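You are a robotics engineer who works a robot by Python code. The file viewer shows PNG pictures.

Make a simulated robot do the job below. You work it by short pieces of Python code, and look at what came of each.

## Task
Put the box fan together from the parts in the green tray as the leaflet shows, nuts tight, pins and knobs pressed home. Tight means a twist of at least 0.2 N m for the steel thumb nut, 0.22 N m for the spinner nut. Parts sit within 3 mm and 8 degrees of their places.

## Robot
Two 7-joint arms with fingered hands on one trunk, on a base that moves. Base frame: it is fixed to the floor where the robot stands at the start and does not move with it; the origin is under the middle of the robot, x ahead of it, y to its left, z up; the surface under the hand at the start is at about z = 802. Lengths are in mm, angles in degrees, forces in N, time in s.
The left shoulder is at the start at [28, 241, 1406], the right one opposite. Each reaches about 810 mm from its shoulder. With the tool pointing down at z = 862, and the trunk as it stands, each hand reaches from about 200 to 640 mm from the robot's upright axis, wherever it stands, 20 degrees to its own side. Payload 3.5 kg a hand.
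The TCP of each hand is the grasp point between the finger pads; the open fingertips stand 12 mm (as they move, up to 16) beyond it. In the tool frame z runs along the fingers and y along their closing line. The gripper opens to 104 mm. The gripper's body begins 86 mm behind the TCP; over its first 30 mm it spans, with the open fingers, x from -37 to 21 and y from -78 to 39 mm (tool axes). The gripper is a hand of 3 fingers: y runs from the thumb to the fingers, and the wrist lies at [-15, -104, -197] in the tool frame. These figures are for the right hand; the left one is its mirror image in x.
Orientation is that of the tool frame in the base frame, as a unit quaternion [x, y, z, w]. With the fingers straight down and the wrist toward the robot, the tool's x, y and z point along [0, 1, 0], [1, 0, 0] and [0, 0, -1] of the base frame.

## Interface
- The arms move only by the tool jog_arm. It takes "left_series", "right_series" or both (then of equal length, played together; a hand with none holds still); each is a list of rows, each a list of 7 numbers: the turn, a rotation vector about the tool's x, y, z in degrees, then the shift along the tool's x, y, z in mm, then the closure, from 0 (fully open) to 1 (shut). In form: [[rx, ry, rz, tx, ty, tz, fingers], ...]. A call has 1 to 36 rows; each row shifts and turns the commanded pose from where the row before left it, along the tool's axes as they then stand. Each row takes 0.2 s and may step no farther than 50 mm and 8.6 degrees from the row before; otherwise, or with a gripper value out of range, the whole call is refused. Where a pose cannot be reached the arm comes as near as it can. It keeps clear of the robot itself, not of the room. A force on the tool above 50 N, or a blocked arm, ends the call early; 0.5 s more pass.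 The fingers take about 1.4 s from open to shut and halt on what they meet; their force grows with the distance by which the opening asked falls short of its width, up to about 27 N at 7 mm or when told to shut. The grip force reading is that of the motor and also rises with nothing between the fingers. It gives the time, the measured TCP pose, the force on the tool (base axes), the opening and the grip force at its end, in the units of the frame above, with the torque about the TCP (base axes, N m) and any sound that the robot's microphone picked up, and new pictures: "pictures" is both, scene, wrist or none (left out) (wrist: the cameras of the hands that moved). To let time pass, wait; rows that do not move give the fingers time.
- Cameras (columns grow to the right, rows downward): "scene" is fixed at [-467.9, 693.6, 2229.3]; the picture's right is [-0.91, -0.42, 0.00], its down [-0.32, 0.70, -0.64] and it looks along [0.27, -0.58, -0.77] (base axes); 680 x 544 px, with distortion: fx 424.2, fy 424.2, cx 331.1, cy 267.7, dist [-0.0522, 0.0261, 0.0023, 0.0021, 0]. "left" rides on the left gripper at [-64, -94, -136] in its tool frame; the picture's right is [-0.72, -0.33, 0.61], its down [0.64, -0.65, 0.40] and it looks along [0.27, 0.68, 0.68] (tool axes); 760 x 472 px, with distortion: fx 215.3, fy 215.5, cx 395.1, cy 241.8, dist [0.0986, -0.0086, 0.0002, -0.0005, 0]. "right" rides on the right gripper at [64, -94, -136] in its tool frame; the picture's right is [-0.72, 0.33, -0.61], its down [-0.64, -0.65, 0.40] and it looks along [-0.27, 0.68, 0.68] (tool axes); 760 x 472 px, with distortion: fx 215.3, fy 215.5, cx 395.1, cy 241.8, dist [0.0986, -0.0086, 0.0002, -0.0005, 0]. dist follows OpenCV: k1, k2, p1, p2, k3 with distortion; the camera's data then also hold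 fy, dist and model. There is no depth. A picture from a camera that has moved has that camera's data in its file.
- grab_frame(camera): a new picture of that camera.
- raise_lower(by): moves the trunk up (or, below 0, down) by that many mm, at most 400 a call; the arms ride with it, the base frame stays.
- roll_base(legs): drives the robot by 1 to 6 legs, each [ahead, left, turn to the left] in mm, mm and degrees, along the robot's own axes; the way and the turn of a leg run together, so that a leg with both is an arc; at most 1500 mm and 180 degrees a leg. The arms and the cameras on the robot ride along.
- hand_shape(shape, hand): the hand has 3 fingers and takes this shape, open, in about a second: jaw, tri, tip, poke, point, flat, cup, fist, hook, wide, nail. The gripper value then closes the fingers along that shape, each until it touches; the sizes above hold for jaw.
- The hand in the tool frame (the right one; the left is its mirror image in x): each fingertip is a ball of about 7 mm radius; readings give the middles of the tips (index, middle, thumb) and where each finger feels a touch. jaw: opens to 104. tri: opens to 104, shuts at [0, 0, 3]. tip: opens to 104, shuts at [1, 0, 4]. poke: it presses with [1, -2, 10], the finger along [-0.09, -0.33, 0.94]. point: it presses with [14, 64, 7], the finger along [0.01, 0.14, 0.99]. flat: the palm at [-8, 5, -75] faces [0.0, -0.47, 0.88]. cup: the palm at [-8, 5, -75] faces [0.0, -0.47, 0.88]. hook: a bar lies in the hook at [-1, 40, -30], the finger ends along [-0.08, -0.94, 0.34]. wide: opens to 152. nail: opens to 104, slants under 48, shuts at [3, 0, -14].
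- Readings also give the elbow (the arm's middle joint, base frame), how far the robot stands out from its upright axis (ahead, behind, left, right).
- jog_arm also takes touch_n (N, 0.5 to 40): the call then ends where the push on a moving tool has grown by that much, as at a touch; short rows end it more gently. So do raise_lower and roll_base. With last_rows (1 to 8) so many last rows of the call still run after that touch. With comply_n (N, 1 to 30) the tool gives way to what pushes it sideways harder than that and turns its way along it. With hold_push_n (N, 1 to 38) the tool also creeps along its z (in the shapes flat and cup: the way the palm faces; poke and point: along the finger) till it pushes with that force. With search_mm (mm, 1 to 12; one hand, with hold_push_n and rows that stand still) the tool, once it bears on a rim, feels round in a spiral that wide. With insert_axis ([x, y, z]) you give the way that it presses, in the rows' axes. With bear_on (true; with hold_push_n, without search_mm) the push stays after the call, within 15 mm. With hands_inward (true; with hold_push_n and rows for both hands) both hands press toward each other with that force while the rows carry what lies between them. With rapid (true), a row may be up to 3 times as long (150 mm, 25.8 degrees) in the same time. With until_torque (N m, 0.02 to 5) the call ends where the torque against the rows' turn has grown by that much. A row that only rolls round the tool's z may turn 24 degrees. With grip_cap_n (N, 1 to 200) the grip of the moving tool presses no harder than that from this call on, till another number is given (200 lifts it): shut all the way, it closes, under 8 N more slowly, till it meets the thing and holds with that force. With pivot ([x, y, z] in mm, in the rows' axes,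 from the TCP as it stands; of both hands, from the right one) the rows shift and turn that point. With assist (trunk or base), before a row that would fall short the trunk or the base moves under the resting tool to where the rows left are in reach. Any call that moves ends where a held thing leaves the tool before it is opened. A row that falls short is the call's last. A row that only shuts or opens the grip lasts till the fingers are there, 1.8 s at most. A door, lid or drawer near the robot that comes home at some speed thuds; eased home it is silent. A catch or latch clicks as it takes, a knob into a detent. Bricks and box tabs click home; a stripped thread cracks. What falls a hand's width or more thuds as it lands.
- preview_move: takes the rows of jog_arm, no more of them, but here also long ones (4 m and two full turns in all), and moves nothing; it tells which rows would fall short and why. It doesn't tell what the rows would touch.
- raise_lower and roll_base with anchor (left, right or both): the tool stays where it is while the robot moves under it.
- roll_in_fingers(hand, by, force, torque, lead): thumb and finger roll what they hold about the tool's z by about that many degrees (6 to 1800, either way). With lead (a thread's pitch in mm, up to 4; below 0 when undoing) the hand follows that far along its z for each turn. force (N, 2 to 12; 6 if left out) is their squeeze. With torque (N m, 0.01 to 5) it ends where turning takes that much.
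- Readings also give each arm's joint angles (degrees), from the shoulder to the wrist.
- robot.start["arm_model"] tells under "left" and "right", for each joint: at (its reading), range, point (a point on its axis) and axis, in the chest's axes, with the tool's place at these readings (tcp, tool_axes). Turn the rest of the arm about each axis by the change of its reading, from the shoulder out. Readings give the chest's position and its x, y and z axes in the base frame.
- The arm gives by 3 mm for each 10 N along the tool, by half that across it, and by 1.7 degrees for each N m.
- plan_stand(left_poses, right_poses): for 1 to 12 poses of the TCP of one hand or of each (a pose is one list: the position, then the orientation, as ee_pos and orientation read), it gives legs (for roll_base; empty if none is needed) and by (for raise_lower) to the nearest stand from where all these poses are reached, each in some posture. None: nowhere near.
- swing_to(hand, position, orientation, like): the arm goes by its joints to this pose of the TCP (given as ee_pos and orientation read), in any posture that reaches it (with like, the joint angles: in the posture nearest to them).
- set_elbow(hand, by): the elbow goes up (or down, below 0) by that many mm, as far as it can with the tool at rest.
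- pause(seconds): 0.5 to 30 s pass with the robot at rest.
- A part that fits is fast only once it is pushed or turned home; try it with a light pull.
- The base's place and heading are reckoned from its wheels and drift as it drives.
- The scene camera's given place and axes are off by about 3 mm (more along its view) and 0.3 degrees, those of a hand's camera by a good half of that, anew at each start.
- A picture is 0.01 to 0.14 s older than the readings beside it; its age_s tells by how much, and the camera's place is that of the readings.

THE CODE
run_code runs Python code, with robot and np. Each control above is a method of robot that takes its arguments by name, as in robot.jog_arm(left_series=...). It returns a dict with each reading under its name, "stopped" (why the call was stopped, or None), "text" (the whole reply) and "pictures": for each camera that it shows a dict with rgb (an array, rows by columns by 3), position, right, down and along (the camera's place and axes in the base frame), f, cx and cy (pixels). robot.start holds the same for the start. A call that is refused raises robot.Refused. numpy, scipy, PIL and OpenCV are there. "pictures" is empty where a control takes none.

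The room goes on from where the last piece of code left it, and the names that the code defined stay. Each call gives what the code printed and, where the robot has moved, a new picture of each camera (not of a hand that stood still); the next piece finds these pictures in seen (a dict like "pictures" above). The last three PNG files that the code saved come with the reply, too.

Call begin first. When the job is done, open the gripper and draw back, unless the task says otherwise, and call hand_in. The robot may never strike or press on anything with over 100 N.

Request:
begin()

```text
The code runs in /workdir/runs/start0.
time_s: 0.0
left_ee_pos: [402.0, 74.4, 1154.5]
left_orientation: [0.707, 0.707, 0.0, 0.0]
left_contact_force: [0.2, 0.4, 0.5]
left_wrist_torque: [0.01, -0.01, -0.01]
left_grip_width: 103.7
left_grip_force: 0.0
left_shape: jaw
left_fingertips: [[-6.1, 57.9, 3.0], [10.8, 58.4, 4.3], [0.4, -58.5, 2.2]]
left_joint angles: [25.2, -0.4, -33.8, 126.1, -8.4, -115.1, 29.4]
left_elbow: [172.9, 223.0, 1138.1]
right_ee_pos: [490.2, -300.1, 1076.4]
right_orientation: [0.707, 0.707, 0.0, 0.0]
right_contact_force: [-0.4, 0.0, -0.5]
right_wrist_torque: [-0.04, -0.04, 0.0]
right_grip_width: 103.8
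right_grip_force: 0.1
right_shape: jaw
right_fingertips: [[6.7, 57.7, 3.0], [-11.3, 60.3, 4.2], [-0.3, -58.4, 2.1]]
right_joint angles: [19.3, 28.6, -8.8, 107.9, 23.6, -83.3, 16.1]
right_elbow: [136.8, -379.9, 1162.1]
trunk travel left (down, up): [-501.0, 253.0]
robot x, y, heading: [-1.7, -0.5, 0.0]
stands out: [566.0, 240.0, 303.0, 450.0]
chest position: [9.4, -0.2, 1406.5]
chest axes: [[0.9997, 0.0, -0.0225], [0.0, 1.0, 0.0], [0.0225, 0.0, 0.9997]]
at 0 s; pictures: scene, right, left
```

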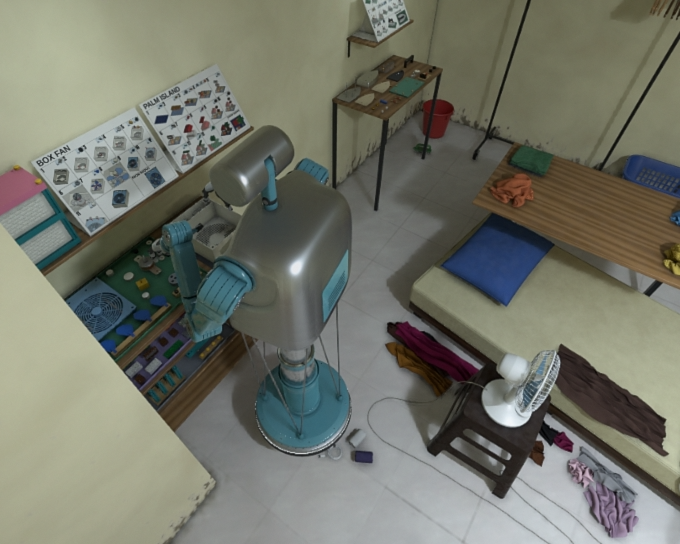

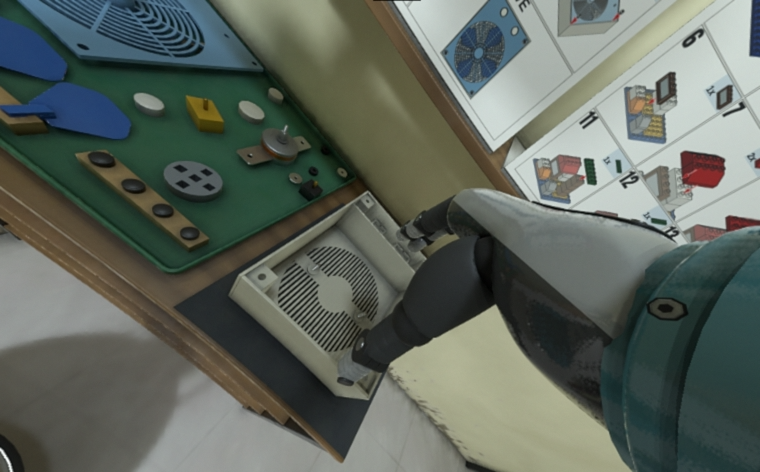

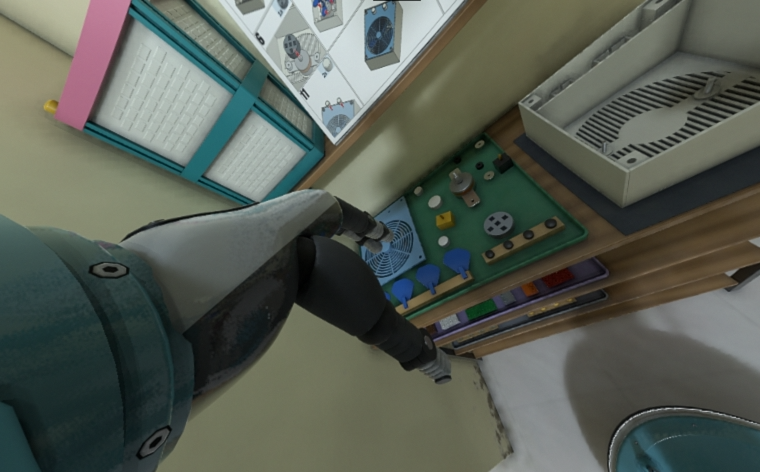

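```python
import numpy as np, cv2, json
from PIL import Image
s=robot.start
print(s.keys())
for k,v in s['pictures'].items():
    print(k,{a:(b if a!='rgb' else b.shape) for a,b in v.items()})
print(s['arm_model'])
im=s['pictures']['scene']['rgb']
Image.fromarray(im[50:260,20:270]).resize((1250,1050),Image.LANCZOS).save('a.png')
Image.fromarray(im[180:420,40:280]).resize((1200,1200),Image.LANCZOS).save('b.png')
```

```text
dict_keys(['stopped', 'text', 'time_s', 'left_ee_pos', 'left_orientation', 'left_contact_force', 'left_wrist_torque', 'left_grip_width', 'left_grip_force', 'left_shape', 'left_fingertips', 'left_joint angles', 'left_elbow', 'right_ee_pos', 'right_orientation', 'right_contact_force', 'right_wrist_torque', 'right_grip_width', 'right_grip_force', 'right_shape', 'right_fingertips', 'right_joint angles', 'right_elbow', 'trunk travel left (down, up)', 'robot x, y, heading', 'stands out', 'chest position', 'chest axes', 'pictures', 'arm_model'])
scene {'position': array([-467.9,  693.6, 2229.3]), 'right': array([-0.9091, -0.4165,  0.    ]), 'down': array([-0.3196,  0.6976, -0.6413]), 'along': array([ 0.2671, -0.5831, -0.7673]), 'f': 424.2, 'cx': 331.1, 'cy': 267.7, 'fy': 424.2, 'dist': array([-0.0522,  0.0261,  0.0023,  0.0021,  0.    ]), 'model': 'radial', 'age_s': 0.112, 'rgb': (544, 680, 3)}
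right {'position': array([ 396.8, -237.2, 1212.7]), 'right': array([ 0.3265, -0.7194,  0.6132]), 'down': array([-0.6538, -0.6403, -0.4031]), 'along': array([ 0.6826, -0.2694, -0.6794]), 'f': 215.3, 'cx': 395.1, 'cy': 241.8, 'fy': 215.5, 'dist': array([ 0.0986, -0.0086,  0.0002, -0.0005,  0.    ]), 'model': 'radial', 'age_s': 0.112, 'rgb': (472, 760, 3)}
left {'position': array([ 308.3,   11.3, 1288.9]), 'right': array([-0.3273, -0.7193, -0.6129]), 'down': array([-0.6526,  0.6411, -0.4038]), 'along': array([ 0.6833,  0.2678, -0.6792]), 'f': 215.3, 'cx': 395.1, 'cy': 241.8, 'fy': 215.5, 'dist': array([ 0.0986, -0.0086,  0.0002, -0.0005,  0.    ]), 'model': 'radial', 'age_s': 0.105, 'rgb': (472, 760, 3)}
{'left': {'at': [25.19, -0.42, -33.75, 126.07, -8.39, -115.12, 29.42], 'range': [[-66.0, 170.0], [-23.0, 147.0], [-147.0, 147.0], [2.0, 144.0], [-164.0, 164.0], [-115.0, 115.0], [-172.0, 172.0]], 'point': [[20.0, 173.5, 0.0], [20.0, 240.5, 0.0], [58.5, 239.8, -81.9], [169.9, 222.3, -262.6], [224.2, 173.1, -204.4], [291.7, 88.9, -48.8], [325.7, 89.0, -92.0]], 'axis': [[0.0, -1.0, 0.0], [0.9049, 0.0, 0.4256], [-0.4256, 0.0074, 0.9049], [-0.5054, -0.8314, -0.2309], [-0.3562, 0.4447, -0.8218], [-0.3853, -0.8711, -0.3044], [-0.6195, -0.0003, 0.785]], 'slides': [False, False, False, False, False, False, False], 'tcp': [400.5, 73.9, -243.7], 'tool_axes': [[-0.0003, 1.0, 0.0001], [0.9998, 0.0003, 0.0223], [0.0223, 0.0001, -0.9998]]}, 'right': {'at': [19.33, 28.6, -8.82, 107.9, 23.58, -83.32, 16.06], 'range': [[-66.0, 170.0], [-23.0, 147.0], [-147.0, 147.0], [2.0, 144.0], [-164.0, 164.0], [-115.0, 115.0], [-172.0, 172.0]], 'point': [[20.0, -173.5, 0.0], [20.0, -240.5, 0.0], [46.3, -283.8, -75.0], [135.1, -381.0, -242.5], [224.7, -368.4, -218.3], [380.1, -316.3, -123.6], [414.2, -316.3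, -166.8]], 'axis': [[0.0, -1.0, 0.0], [-0.9436, 0.0, -0.331], [0.2906, -0.4787, -0.8285], [-0.012, -0.8676, 0.4971], [0.8211, 0.2752, 0.5], [0.2173, -0.9608, 0.1719], [0.6196, -0.0003, -0.7849]], 'slides': [False, False, False, False, False, False, False], 'tcp': [489.0, -301.3, -318.5], 'tool_axes': [[-0.0002, 1.0, -0.0005], [0.9997, 0.0002, 0.0225], [0.0225, -0.0005, -0.9997]]}}
at 0 s; pictures: a.png, b.png
```

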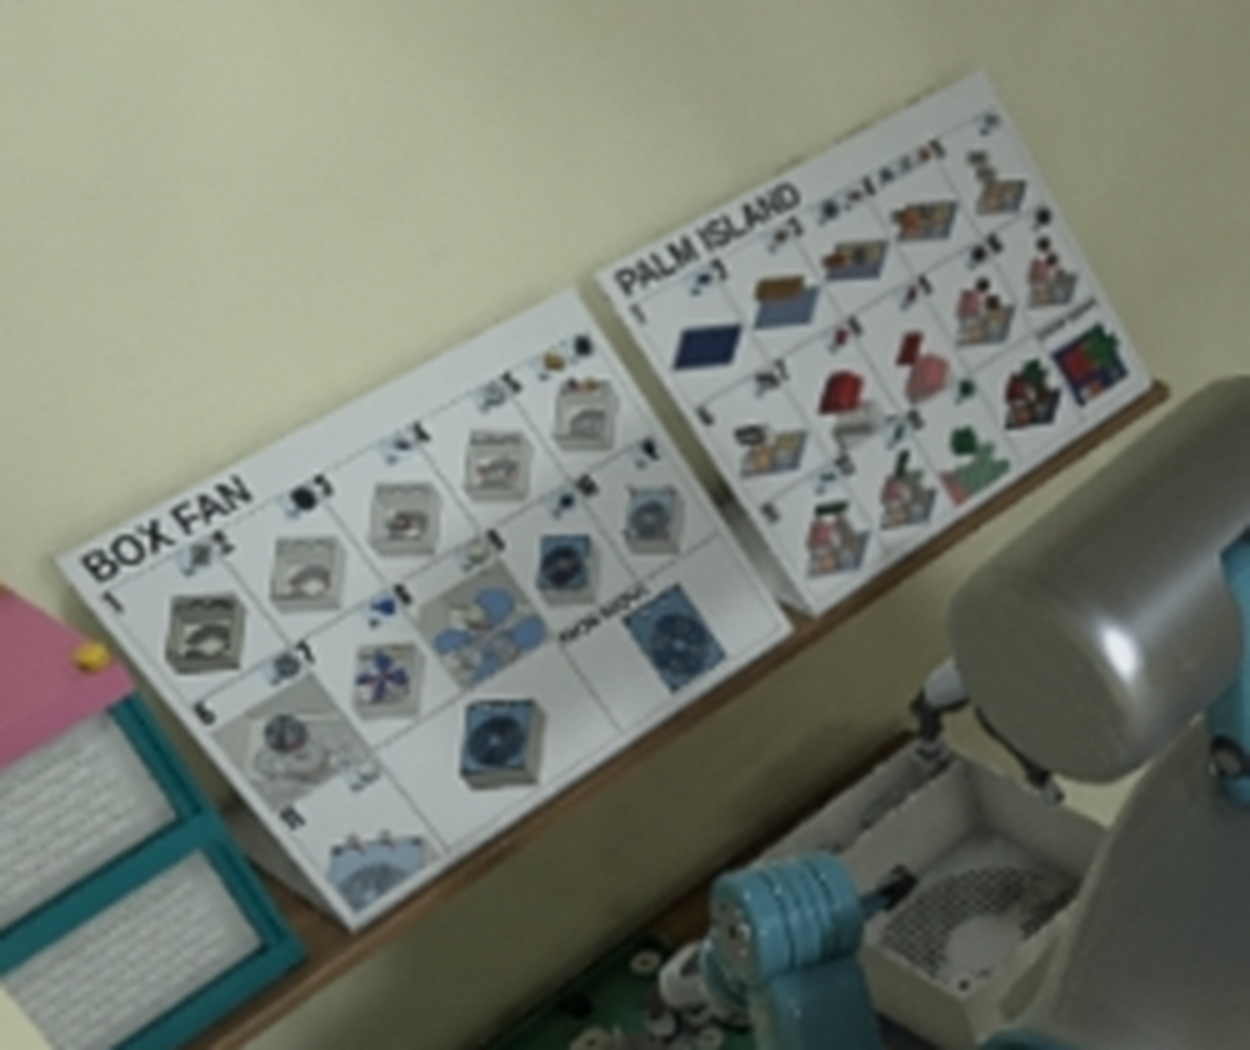

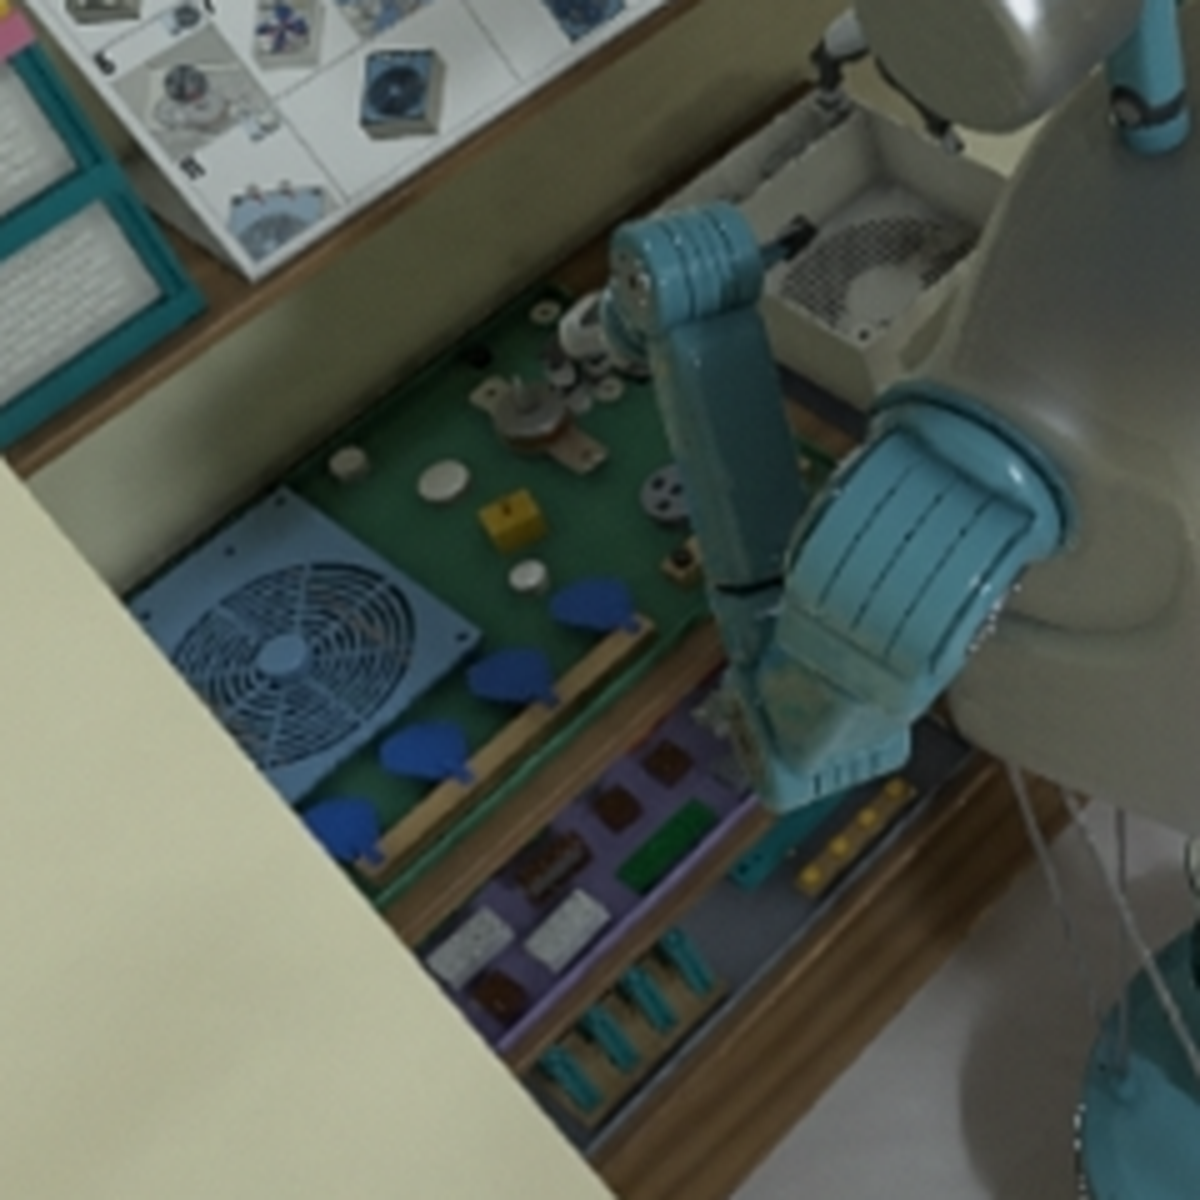

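```python
import time
from scipy.spatial.transform import Rotation as Rot, Slerp
np.set_printoptions(precision=2,suppress=True,linewidth=150)
def KD(c):
    return np.array([[c['f'],0,c['cx']],[0,c.get('fy',c['f']),c['cy']],[0,0,1.]]),np.array(c['dist'],float)
def CR(c): return np.stack([c['right'],c['down'],c['along']],1).astype(float)
def undist(c,uv):
    K,D=KD(c)
    uv=np.array(uv,float).reshape(-1,2)
    xd=(uv[:,0]-K[0,2])/K[0,0]; yd=(uv[:,1]-K[1,2])/K[1,1]
    x=xd.copy();y=yd.copy()
    k1,k2,p1,p2,k3=D
    for i in range(60):
        r2=x*x+y*y; f=1+k1*r2+k2*r2*r2+k3*r2**3
        dx=2*p1*x*y+p2*(r2+2*x*x); dy=p1*(r2+2*y*y)+2*p2*x*y
        x=0.5*x+0.5*(xd-dx)/f; y=0.5*y+0.5*(yd-dy)/f
    return np.stack([x,y,np.ones_like(x)],1)
def ray(c,uv):
    d=CR(c)@undist(c,uv)[0]; return d/np.linalg.norm(d)
def onz(c,uv,z):
    d=ray(c,uv); p=np.array(c['position'],float); return p+d*(z-p[2])/d[2]
def proj(c,P):
    P=np.array(P,float); sh=P.shape
    q=(P.reshape(-1,3)-c['position'])@CR(c)
    z=np.where(q[:,2]>1e-3,q[:,2],np.nan)
    x=q[:,0]/z;y=q[:,1]/z
    K,D=KD(c);k1,k2,p1,p2,k3=D
    r2=x*x+y*y; f=1+k1*r2+k2*r2*r2+k3*r2**3
    f=np.where(r2>6.5,np.nan,f)
    u=K[0,0]*(x*f+2*p1*x*y+p2*(r2+2*x*x))+K[0,2]
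    v=K[1,1]*(y*f+p1*(r2+2*y*y)+2*p2*x*y)+K[1,2]
    return np.stack([u,v],1).reshape(sh[:-1]+(2,))
def tri(obs):
    A=np.zeros((3,3));b=np.zeros(3)
    for c,uv in obs:
        d=ray(c,uv);M=np.eye(3)-np.outer(d,d);A+=M;b+=M@c['position']
    P=np.linalg.solve(A,b)
    return P,[float(np.round(np.linalg.norm(proj(c,P)-np.array(uv)),1)) for c,uv in obs]
def planeview(c,O,ex,ey,w,h,s):
    # O centre; ex picture right, ey picture down; w,h mm ; s px/mm
    W,H=int(w*s),int(h*s)
    a=(np.arange(W)-W/2+.5)/s;b=(np.arange(H)-H/2+.5)/s
    P=np.array(O,float)+a[None,:,None]*np.array(ex,float)+b[:,None,None]*np.array(ey,float)
    uv=np.nan_to_num(proj(c,P),nan=-100).astype(np.float32)
    return cv2.remap(c['rgb'],uv[...,0],uv[...,1],cv2.INTER_CUBIC)
def top(c,x,y,z,w,h,s,grid=10,gain=1.0):
    # picture up = +x, right = -y
    im=planeview(c,[x,y,z],[0,-1,0],[-1,0,0],w,h,s)
    im=np.clip(im.astype(float)*gain,0,255).astype(np.uint8)
    H,W=im.shape[:2]
    if grid:
        for gy in np.arange(np.ceil((y-w/2)/grid)*grid,y+w/2,grid):
            u=int(round(W/2-(gy-y)*s-.5)); cv2.line(im,(u,0),(u,8),(255,255,0),1)
            cv2.putText(im,'%d'%gy,(u-12,20),cv2.FONT_HERSHEY_SIMPLEX,.38,(255,255,0),1)
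            for gx in np.arange(np.ceil((x-h/2)/grid)*grid,x+h/2,grid):
                v=int(round(H/2-(gx-x)*s-.5)); cv2.circle(im,(u,v),1,(255,0,0),-1)
        for gx in np.arange(np.ceil((x-h/2)/grid)*grid,x+h/2,grid):
            v=int(round(H/2-(gx-x)*s-.5)); cv2.line(im,(0,v),(8,v),(255,255,0),1)
            cv2.putText(im,'%d'%gx,(10,v+4),cv2.FONT_HERSHEY_SIMPLEX,.38,(255,255,0),1)
    return im
def save(im,n): Image.fromarray(im).save(n)
def crop(c,u0,v0,u1,v1,k=4,gain=1.0,tick=10):
    im=c['rgb'][v0:v1,u0:u1]
    im=cv2.resize(im,None,fx=k,fy=k,interpolation=cv2.INTER_CUBIC)
    im=np.clip(im.astype(float)*gain,0,255).astype(np.uint8)
    if tick:
        for u in range((u0//tick+1)*tick,u1,tick):
            x=int((u-u0+.5)*k); cv2.line(im,(x,0),(x,6),(255,255,0),1); cv2.putText(im,str(u),(x-11,17),cv2.FONT_HERSHEY_SIMPLEX,.35,(255,255,0),1)
        for v in range((v0//tick+1)*tick,v1,tick):
            y=int((v-v0+.5)*k); cv2.line(im,(0,y),(6,y),(255,255,0),1); cv2.putText(im,str(v),(8,y+4),cv2.FONT_HERSHEY_SIMPLEX,.35,(255,255,0),1)
    return im
P0=robot.start['pictures']; S,L,R=P0['scene'],P0['left'],P0['right']
print('leaflet BL',tri([(S,(90.5,236)),(L,(335,144))]))
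print('leaflet BR',tri([(S,(178.5,176)),(R,(493,151))]))
print('motor',tri([(S,(143,257)),(L,(459,172)),(R,(286,127))]))
print('hub',tri([(L,(498,223)),(R,(193,178))]))
print('housing corner top',tri([(L,(628,170)),(R,(229,293))]))
print('tray corner',tri([(L,(588,236)),(R,(170,272))]))
print('tray corner2',tri([(L,(484,133)),(R,(358,176))]))
save(top(R,500,0,805,700,450,1.8,grid=50),'a.png')
save(top(L,500,100,805,900,450,1.5,grid=50),'b.png')
save(top(S,500,100,805,1100,700,1.2,grid=50),'c.png')
```

```text
leaflet BL (array([ 772.94,   91.4 , 1141.02]), [0.6, 1.2])
leaflet BR (array([ 689.96, -321.67, 1144.87]), [0.9, 3.0])
motor (array([769.83, -63.36, 871.  ]), [1.6, 4.3, 3.5])
hub (array([599.47, -50.15, 825.98]), [0.0, 0.0])
housing corner top (array([ 483.69, -204.47,  900.21]), [11.4, 10.9])
tray corner (array([ 482.91, -132.84,  805.63]), [1.1, 1.4])
tray corner2 (array([ 890.43, -208.99,  809.65]), [1.7, 1.9])
at 0 s; pictures: a.png, b.png, c.png
```

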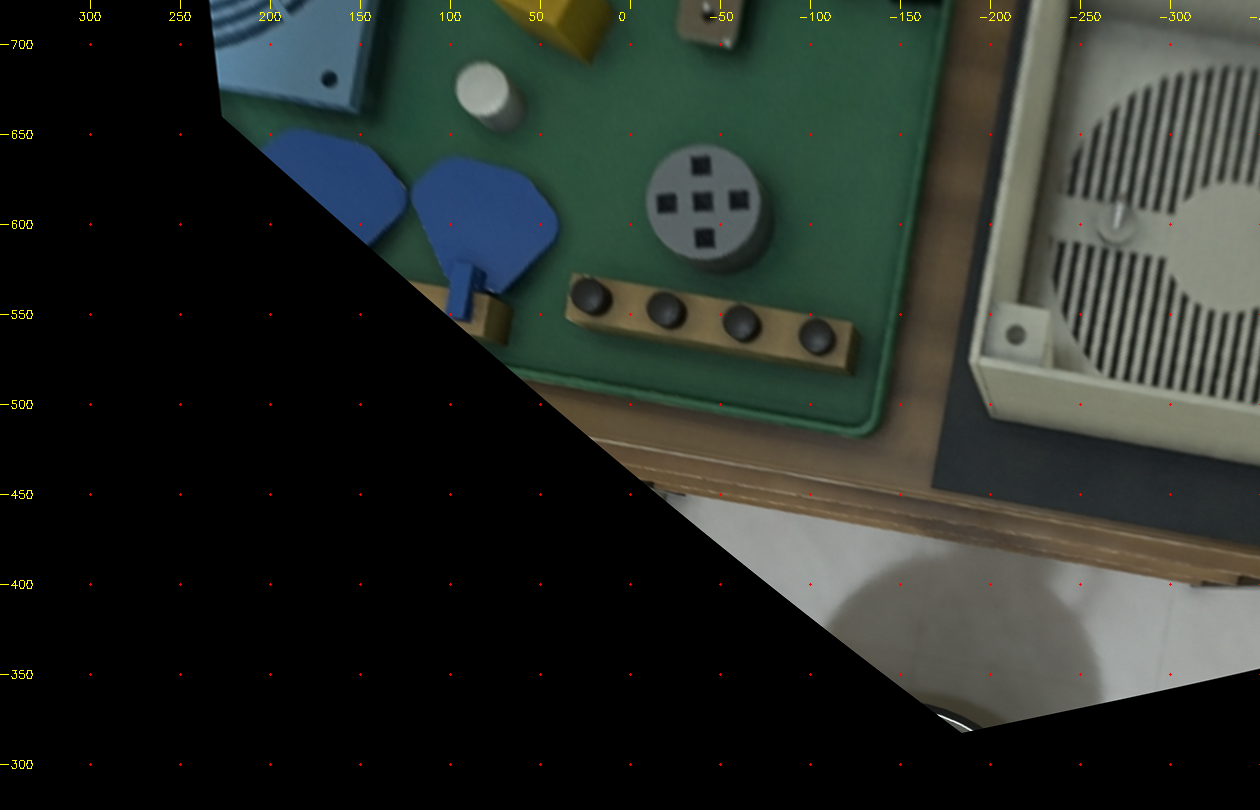

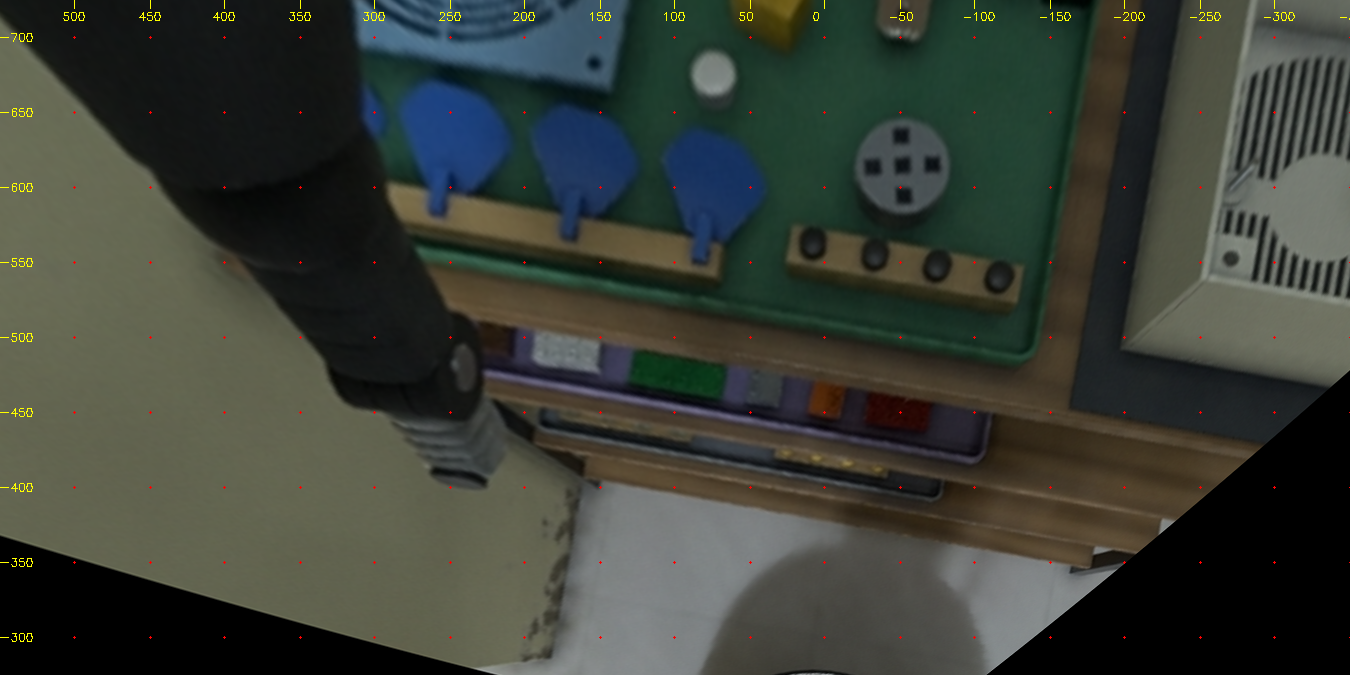

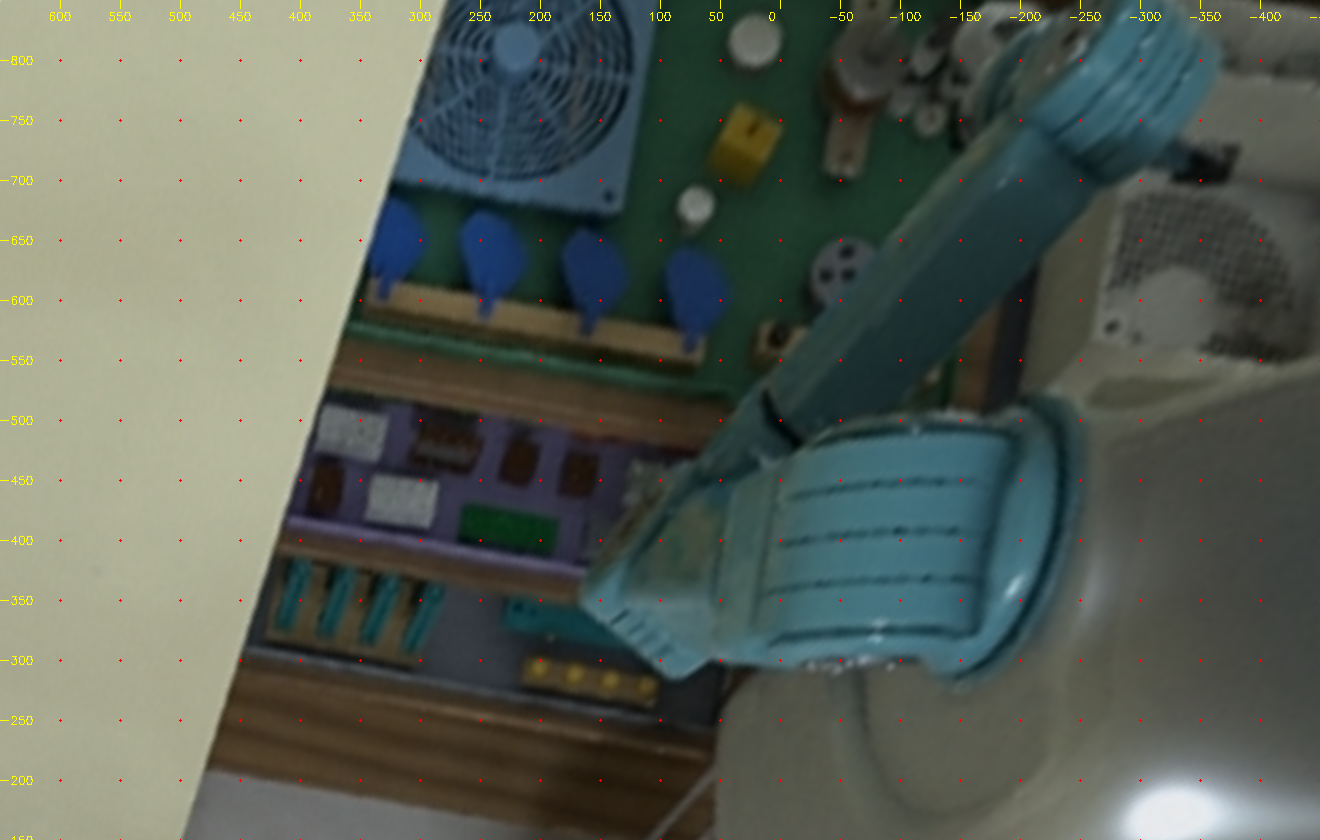

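```python
save(crop(S,20,90,200,250,6),'a.png')
save(crop(L,210,0,500,200,4),'b.png')
save(crop(R,360,0,660,230,4),'c.png')
from scipy.optimize import least_squares
def lf(p):
    O=p[:3];yaw,tilt,w,h=p[3:]
    ex=np.array([np.sin(yaw),-np.cos(yaw),0]);f=np.array([np.cos(yaw),np.sin(yaw),0])
    up=f*np.sin(tilt)+np.array([0,0,1])*np.cos(tilt)
    return O,ex,up,w,h
def res(p):
    O,ex,up,w,h=lf(p)
    BL,BR,TL,TR=O,O+ex*w,O+up*h,O+ex*w+up*h
    return np.concatenate([proj(S,BL)-(90.5,236),proj(S,BR)-(178.5,176),proj(S,TL)-(30.5,161),proj(S,TR)-(135,107),proj(L,BL)-(335,144),proj(R,BR)-(493,151)])
r=least_squares(res,[773,91,1141,-.17,.4,420,300]);print(r.x,r.fun,np.degrees(r.x[3:5]))
LF=r.x
```

```text
[ 769.29   90.77 1145.44   -0.18    0.53  422.49  300.28] [ 0.34 -1.25  0.34 -1.43  0.5   0.53 -0.5  -0.7  -1.13 -0.08 -0.95  0.36] [-10.51  30.1 ]
at 0 s; pictures: a.png, b.png, c.png
```

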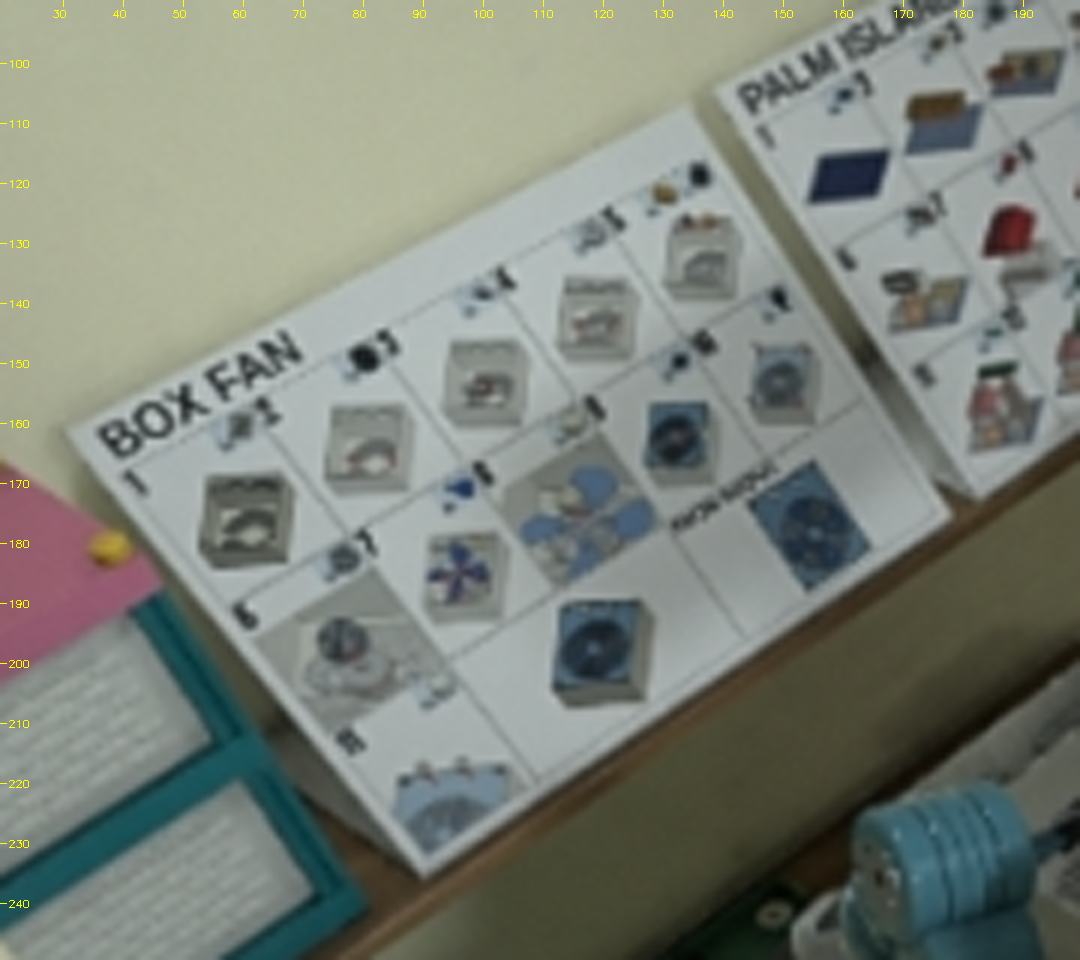

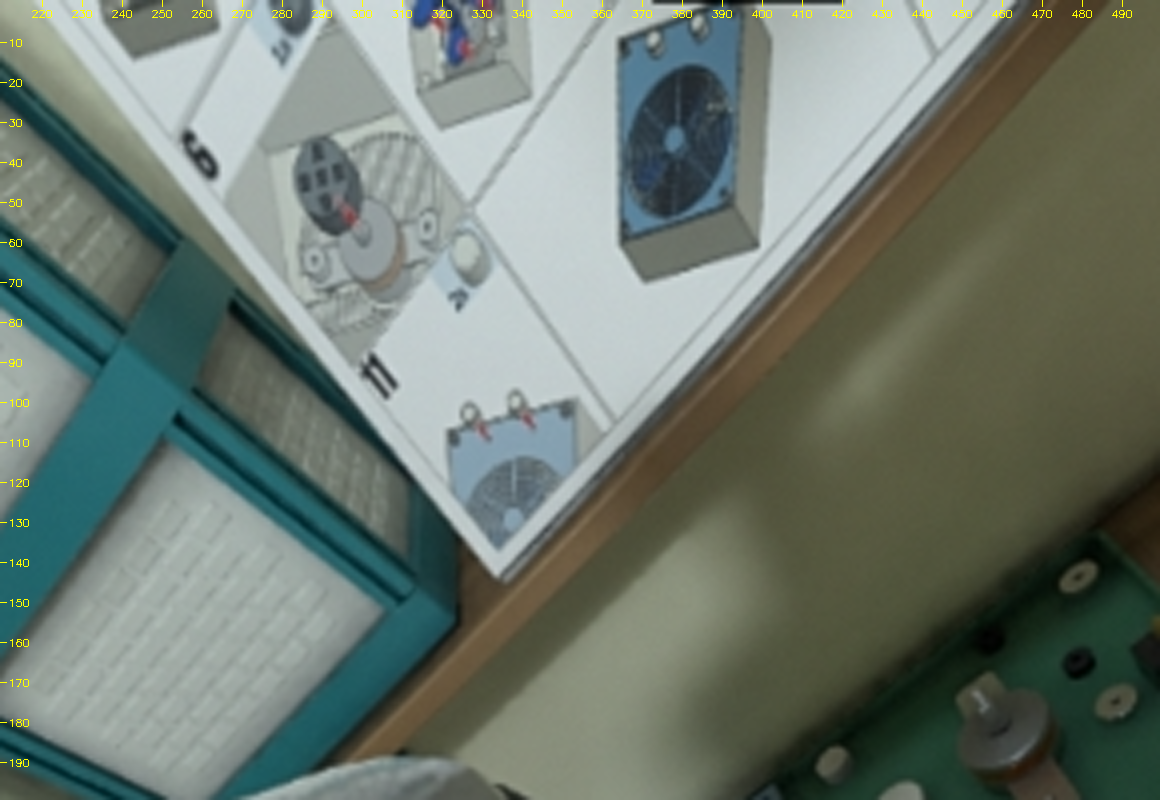

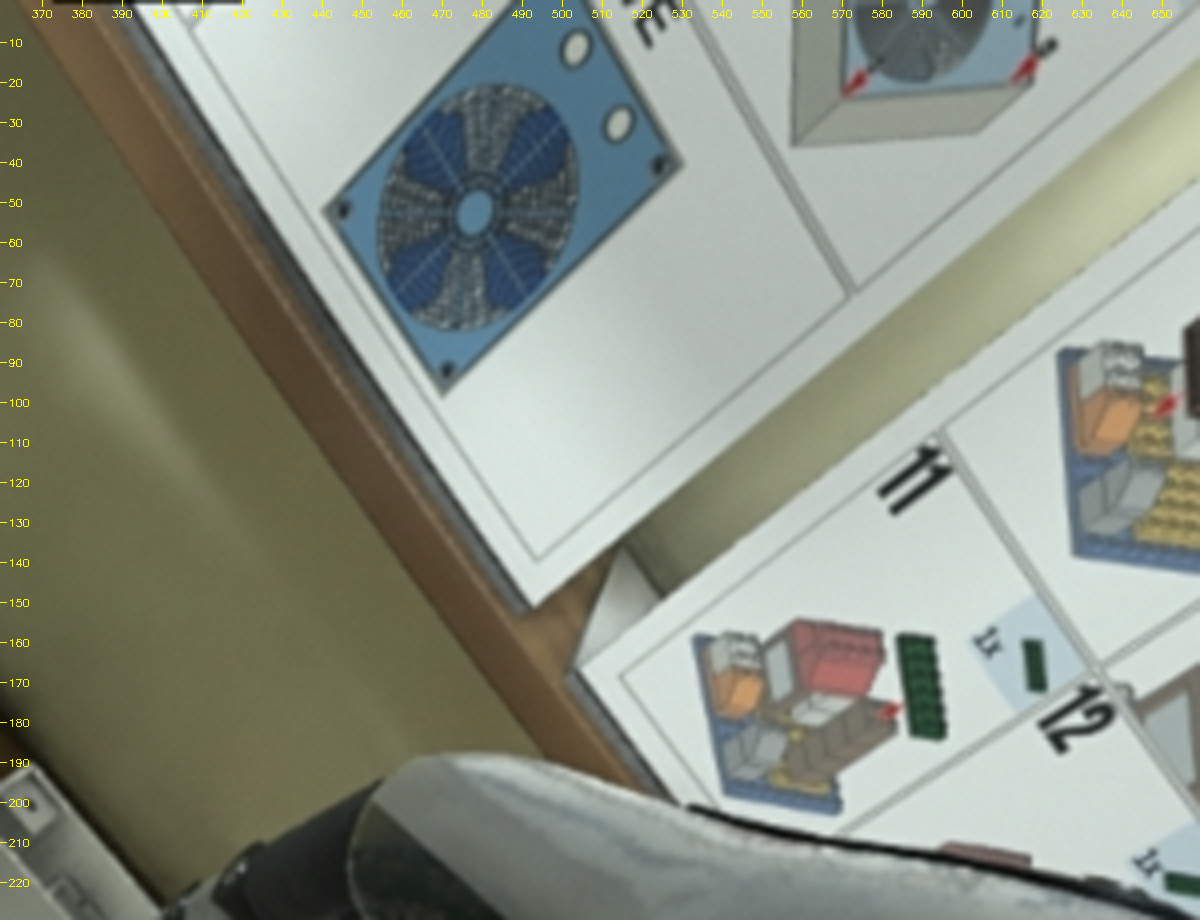

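```python
ST=dict(robot.start)
LOG=[]
def upd(r):
    global ST
    ST=r; return r
def pose(h):
    return np.array(ST[h+'_ee_pos'],float),Rot.from_quat(ST[h+'_orientation'])
GR={'left':0.0,'right':0.0}
def RD(yaw=0,pitch=0,roll=0):
    # tool down, y_tool at heading yaw; pitch>0 tips the fingers forward (along heading); roll>0 tips fingers to the left
    base=Rot.from_matrix(np.array([[0,1,0],[1,0,0],[0,0,-1.]]).T)
    return Rot.from_euler('z',yaw,degrees=True)*Rot.from_euler('y',-pitch,degrees=True)*Rot.from_euler('x',roll,degrees=True)*base
def mkrows(p0,R0,way,g,step=30,astep=7.5):
    rows=[];p,Rr=p0.copy(),R0
    for w in way:
        p1=np.array(w[0],float);R1=w[1] if w[1] is not None else Rr
        rv=(Rr.inv()*R1).as_rotvec()
        n=max(1,int(np.ceil(np.linalg.norm(p1-p)/step-1e-6)),int(np.ceil(np.degrees(np.linalg.norm(rv))/astep-1e-6)))
        d=(p1-p)/n
        for i in range(n):
            rows.append(list(map(float,np.degrees(rv/n)))+list(map(float,Rr.inv().apply(d)))+[float(g)])
            Rr=Rr*Rot.from_rotvec(rv/n)
        p=p1
    return rows
def brief(r,h):
    p,Rr=np.array(r[h+'_ee_pos']),Rot.from_quat(r[h+'_orientation'])
    M=Rr.as_matrix()
    print('t%.1f'%r['time_s'],h,'p',p,'yaw %.1f'%np.degrees(np.arctan2(M[1,1],M[0,1])),'z',np.round(M[:,2],3).tolist(),'F',r[h+'_contact_force'],'T',r[h+'_wrist_torque'],'w',r[h+'_grip_width'],'gf',r[h+'_grip_force'],'STOP:'+str(r['stopped']) if r['stopped'] else '')
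    for k in r:
        if 'sound' in k or 'touch' in k or 'heard' in k: print('   ',k,r[k])
def jog(h,rows,quiet=False,**kw):
    r=None
    for i in range(0,len(rows),36):
        r=upd(robot.jog_arm(**{h+'_series':rows[i:i+36]},**kw))
        if r['stopped']: break
    GR[h]=rows[-1][6]
    if not quiet: brief(r,h)
    return r
def path(h,way,g=None,step=30,astep=7.5,**kw):
    p0,R0=pose(h)
    return jog(h,mkrows(p0,R0,way,GR[h] if g is None else g,step,astep),**kw)
def go(h,p,Rr=None,**kw): return path(h,[(p,Rr)],**kw)
def prev(h,way,step=50,astep=8.5):
    p0,R0=pose(h)
    rows=mkrows(p0,R0,way,GR[h],step,astep)
    if len(rows)>36: rows=mkrows(p0,R0,way,GR[h],150,25)
    r=robot.preview_move(**{h+'_series':rows}); print(r['text']); return r
def snap(cam):
    r=robot.grab_frame(camera=cam); return r['pictures'][cam]
prev('right',[((560,-200,1260),RD(-10))])
prev('right',[((620,-200,1280),RD(-10))])
prev('left',[((620,0,1280),RD(-10))])
```

```text
every row is in reach
right fingertips at the last pose, as now bent (base frame): [[618.0, -205.0, 1258.0], [616.0, -222.0, 1257.0], [502.0, -191.0, 1259.0]]
every row is in reach
right fingertips at the last pose, as now bent (base frame): [[678.0, -205.0, 1277.0], [676.0, -222.0, 1276.0], [561.0, -191.0, 1278.0]]
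every row is in reach
left fingertips at the last pose, as now bent (base frame): [[677.0, -16.0, 1276.0], [681.0, 0.0, 1275.0], [563.0, 10.0, 1277.0]]
at 0 s; pictures: scene
```

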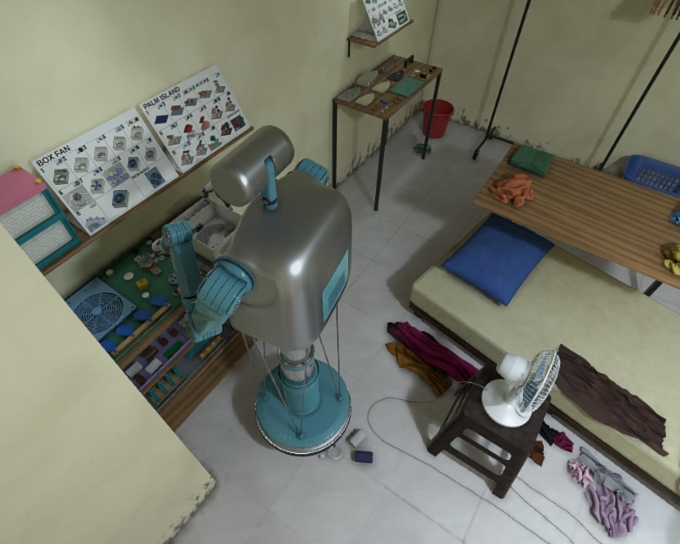

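```python
r=path('right',[((500,-280,1250),RD(-10)),((640,-230,1290),RD(-10))])
print(r['text'])
c=snap('right')
def leaf(c,a=211,b=150,w=440,h=320,s=3):
    O,ex,up,_,_=lf(LF)
    return planeview(c,O+ex*a+up*b,ex,-up,w,h,s)
save(leaf(c),'a.png')
```

```text
t2.9 right p [ 639.3 -230.5 1291.2] yaw -9.7 z [-0.007, -0.004, -1.0] F [0.0, -0.4, -0.1] T [-0.01, 0.02, 0.0] w 103.8 gf 0.0 
time_s: 2.9
left_ee_pos: [402.1, 74.5, 1154.5]
left_orientation: [0.707, 0.707, 0.0, 0.0]
left_contact_force: [-0.2, -1.0, 0.1]
left_wrist_torque: [0.03, -0.02, 0.01]
left_grip_width: 103.7
left_grip_force: 0.1
left_shape: jaw
left_fingertips: [[-6.1, 57.9, 3.0], [10.8, 58.4, 4.3], [0.4, -58.5, 2.2]]
left_joint angles: [25.2, -0.4, -33.8, 126.1, -8.4, -115.1, 29.4]
left_elbow: [172.9, 223.0, 1138.1]
right_ee_pos: [639.3, -230.5, 1291.2]
right_orientation: [0.764, 0.645, -0.004, -0.001]
right_contact_force: [0.0, -0.4, -0.1]
right_wrist_torque: [-0.01, 0.02, 0.0]
right_grip_width: 103.8
right_grip_force: 0.0
right_shape: jaw
right_fingertips: [[6.7, 57.7, 3.0], [-11.3, 60.3, 4.2], [-0.3, -58.4, 2.1]]
right_joint angles: [70.7, 11.5, -21.8, 67.7, 15.3, -97.3, 22.2]
right_elbow: [317.4, -290.3, 1326.2]
right joints allow a turn about the tool's z of: [60.0, -60.0]
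trunk travel left (down, up): [-501.0, 253.0]
robot x, y, heading: [-1.7, -0.5, 0.0]
stands out: [714.0, 240.0, 303.0, 356.0]
chest position: [9.4, -0.1, 1406.5]
chest axes: [[0.9997, 0.0, -0.0226], [0.0, 1.0, -0.0001], [0.0226, 0.0001, 0.9997]]
at 3 s; pictures: scene, right, a.png
```

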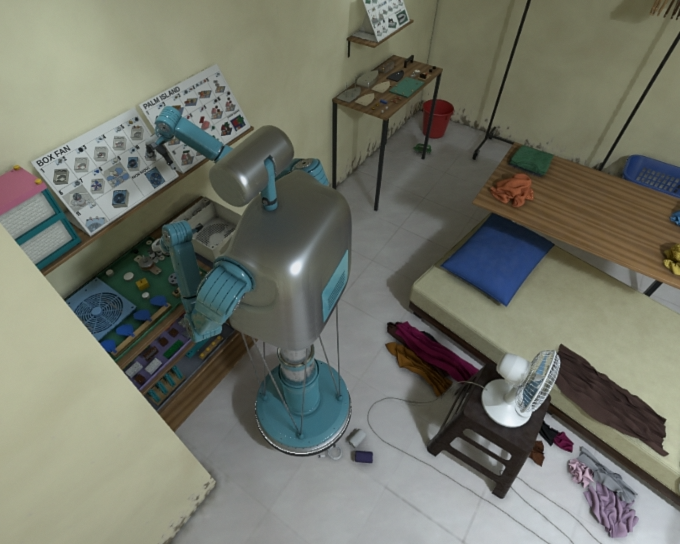

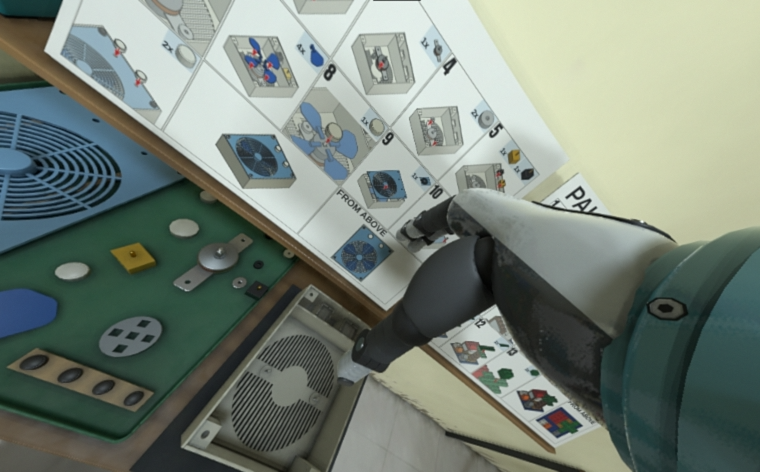

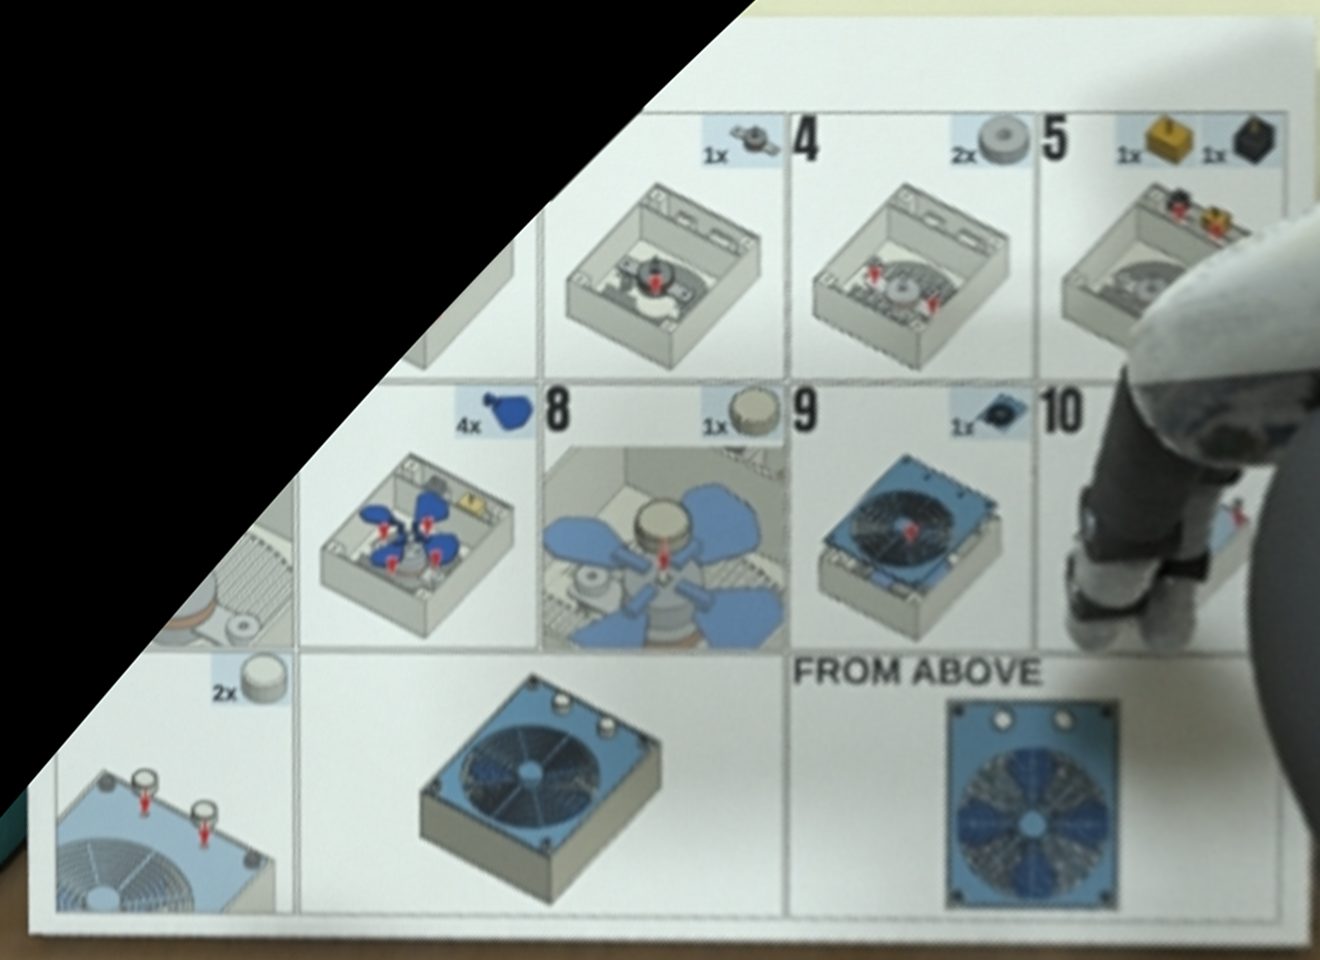

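```python
LV=[c]
r=path('right',[((640,-345,1290),RD(-10))])
c=snap('right');LV.append(c)
save(leaf(c,a=310,b=190,w=240,h=200,s=5.5),'a.png')
r=path('left',[((480,130,1280),RD(-10)),((690,130,1290),RD(-10))])
c=snap('left');LV.append(c)
save(leaf(c,a=115,b=190,w=240,h=200,s=5.5),'b.png')
```

```text
t4.2 right p [ 639.8 -346.1 1287.8] yaw -10.1 z [0.005, 0.004, -1.0] F [0.3, 0.5, 0.7] T [0.0, -0.03, -0.01] w 103.7 gf 0.0 
t5.0 left p [ 415.7   83.1 1174. ] yaw -1.6 z [-0.004, 0.001, -1.0] F [-1.1, 0.2, 0.6] T [-0.01, -0.03, 0.05] w 103.7 gf 0.0
at 5 s; pictures: scene, right, left, a.png, b.png
```

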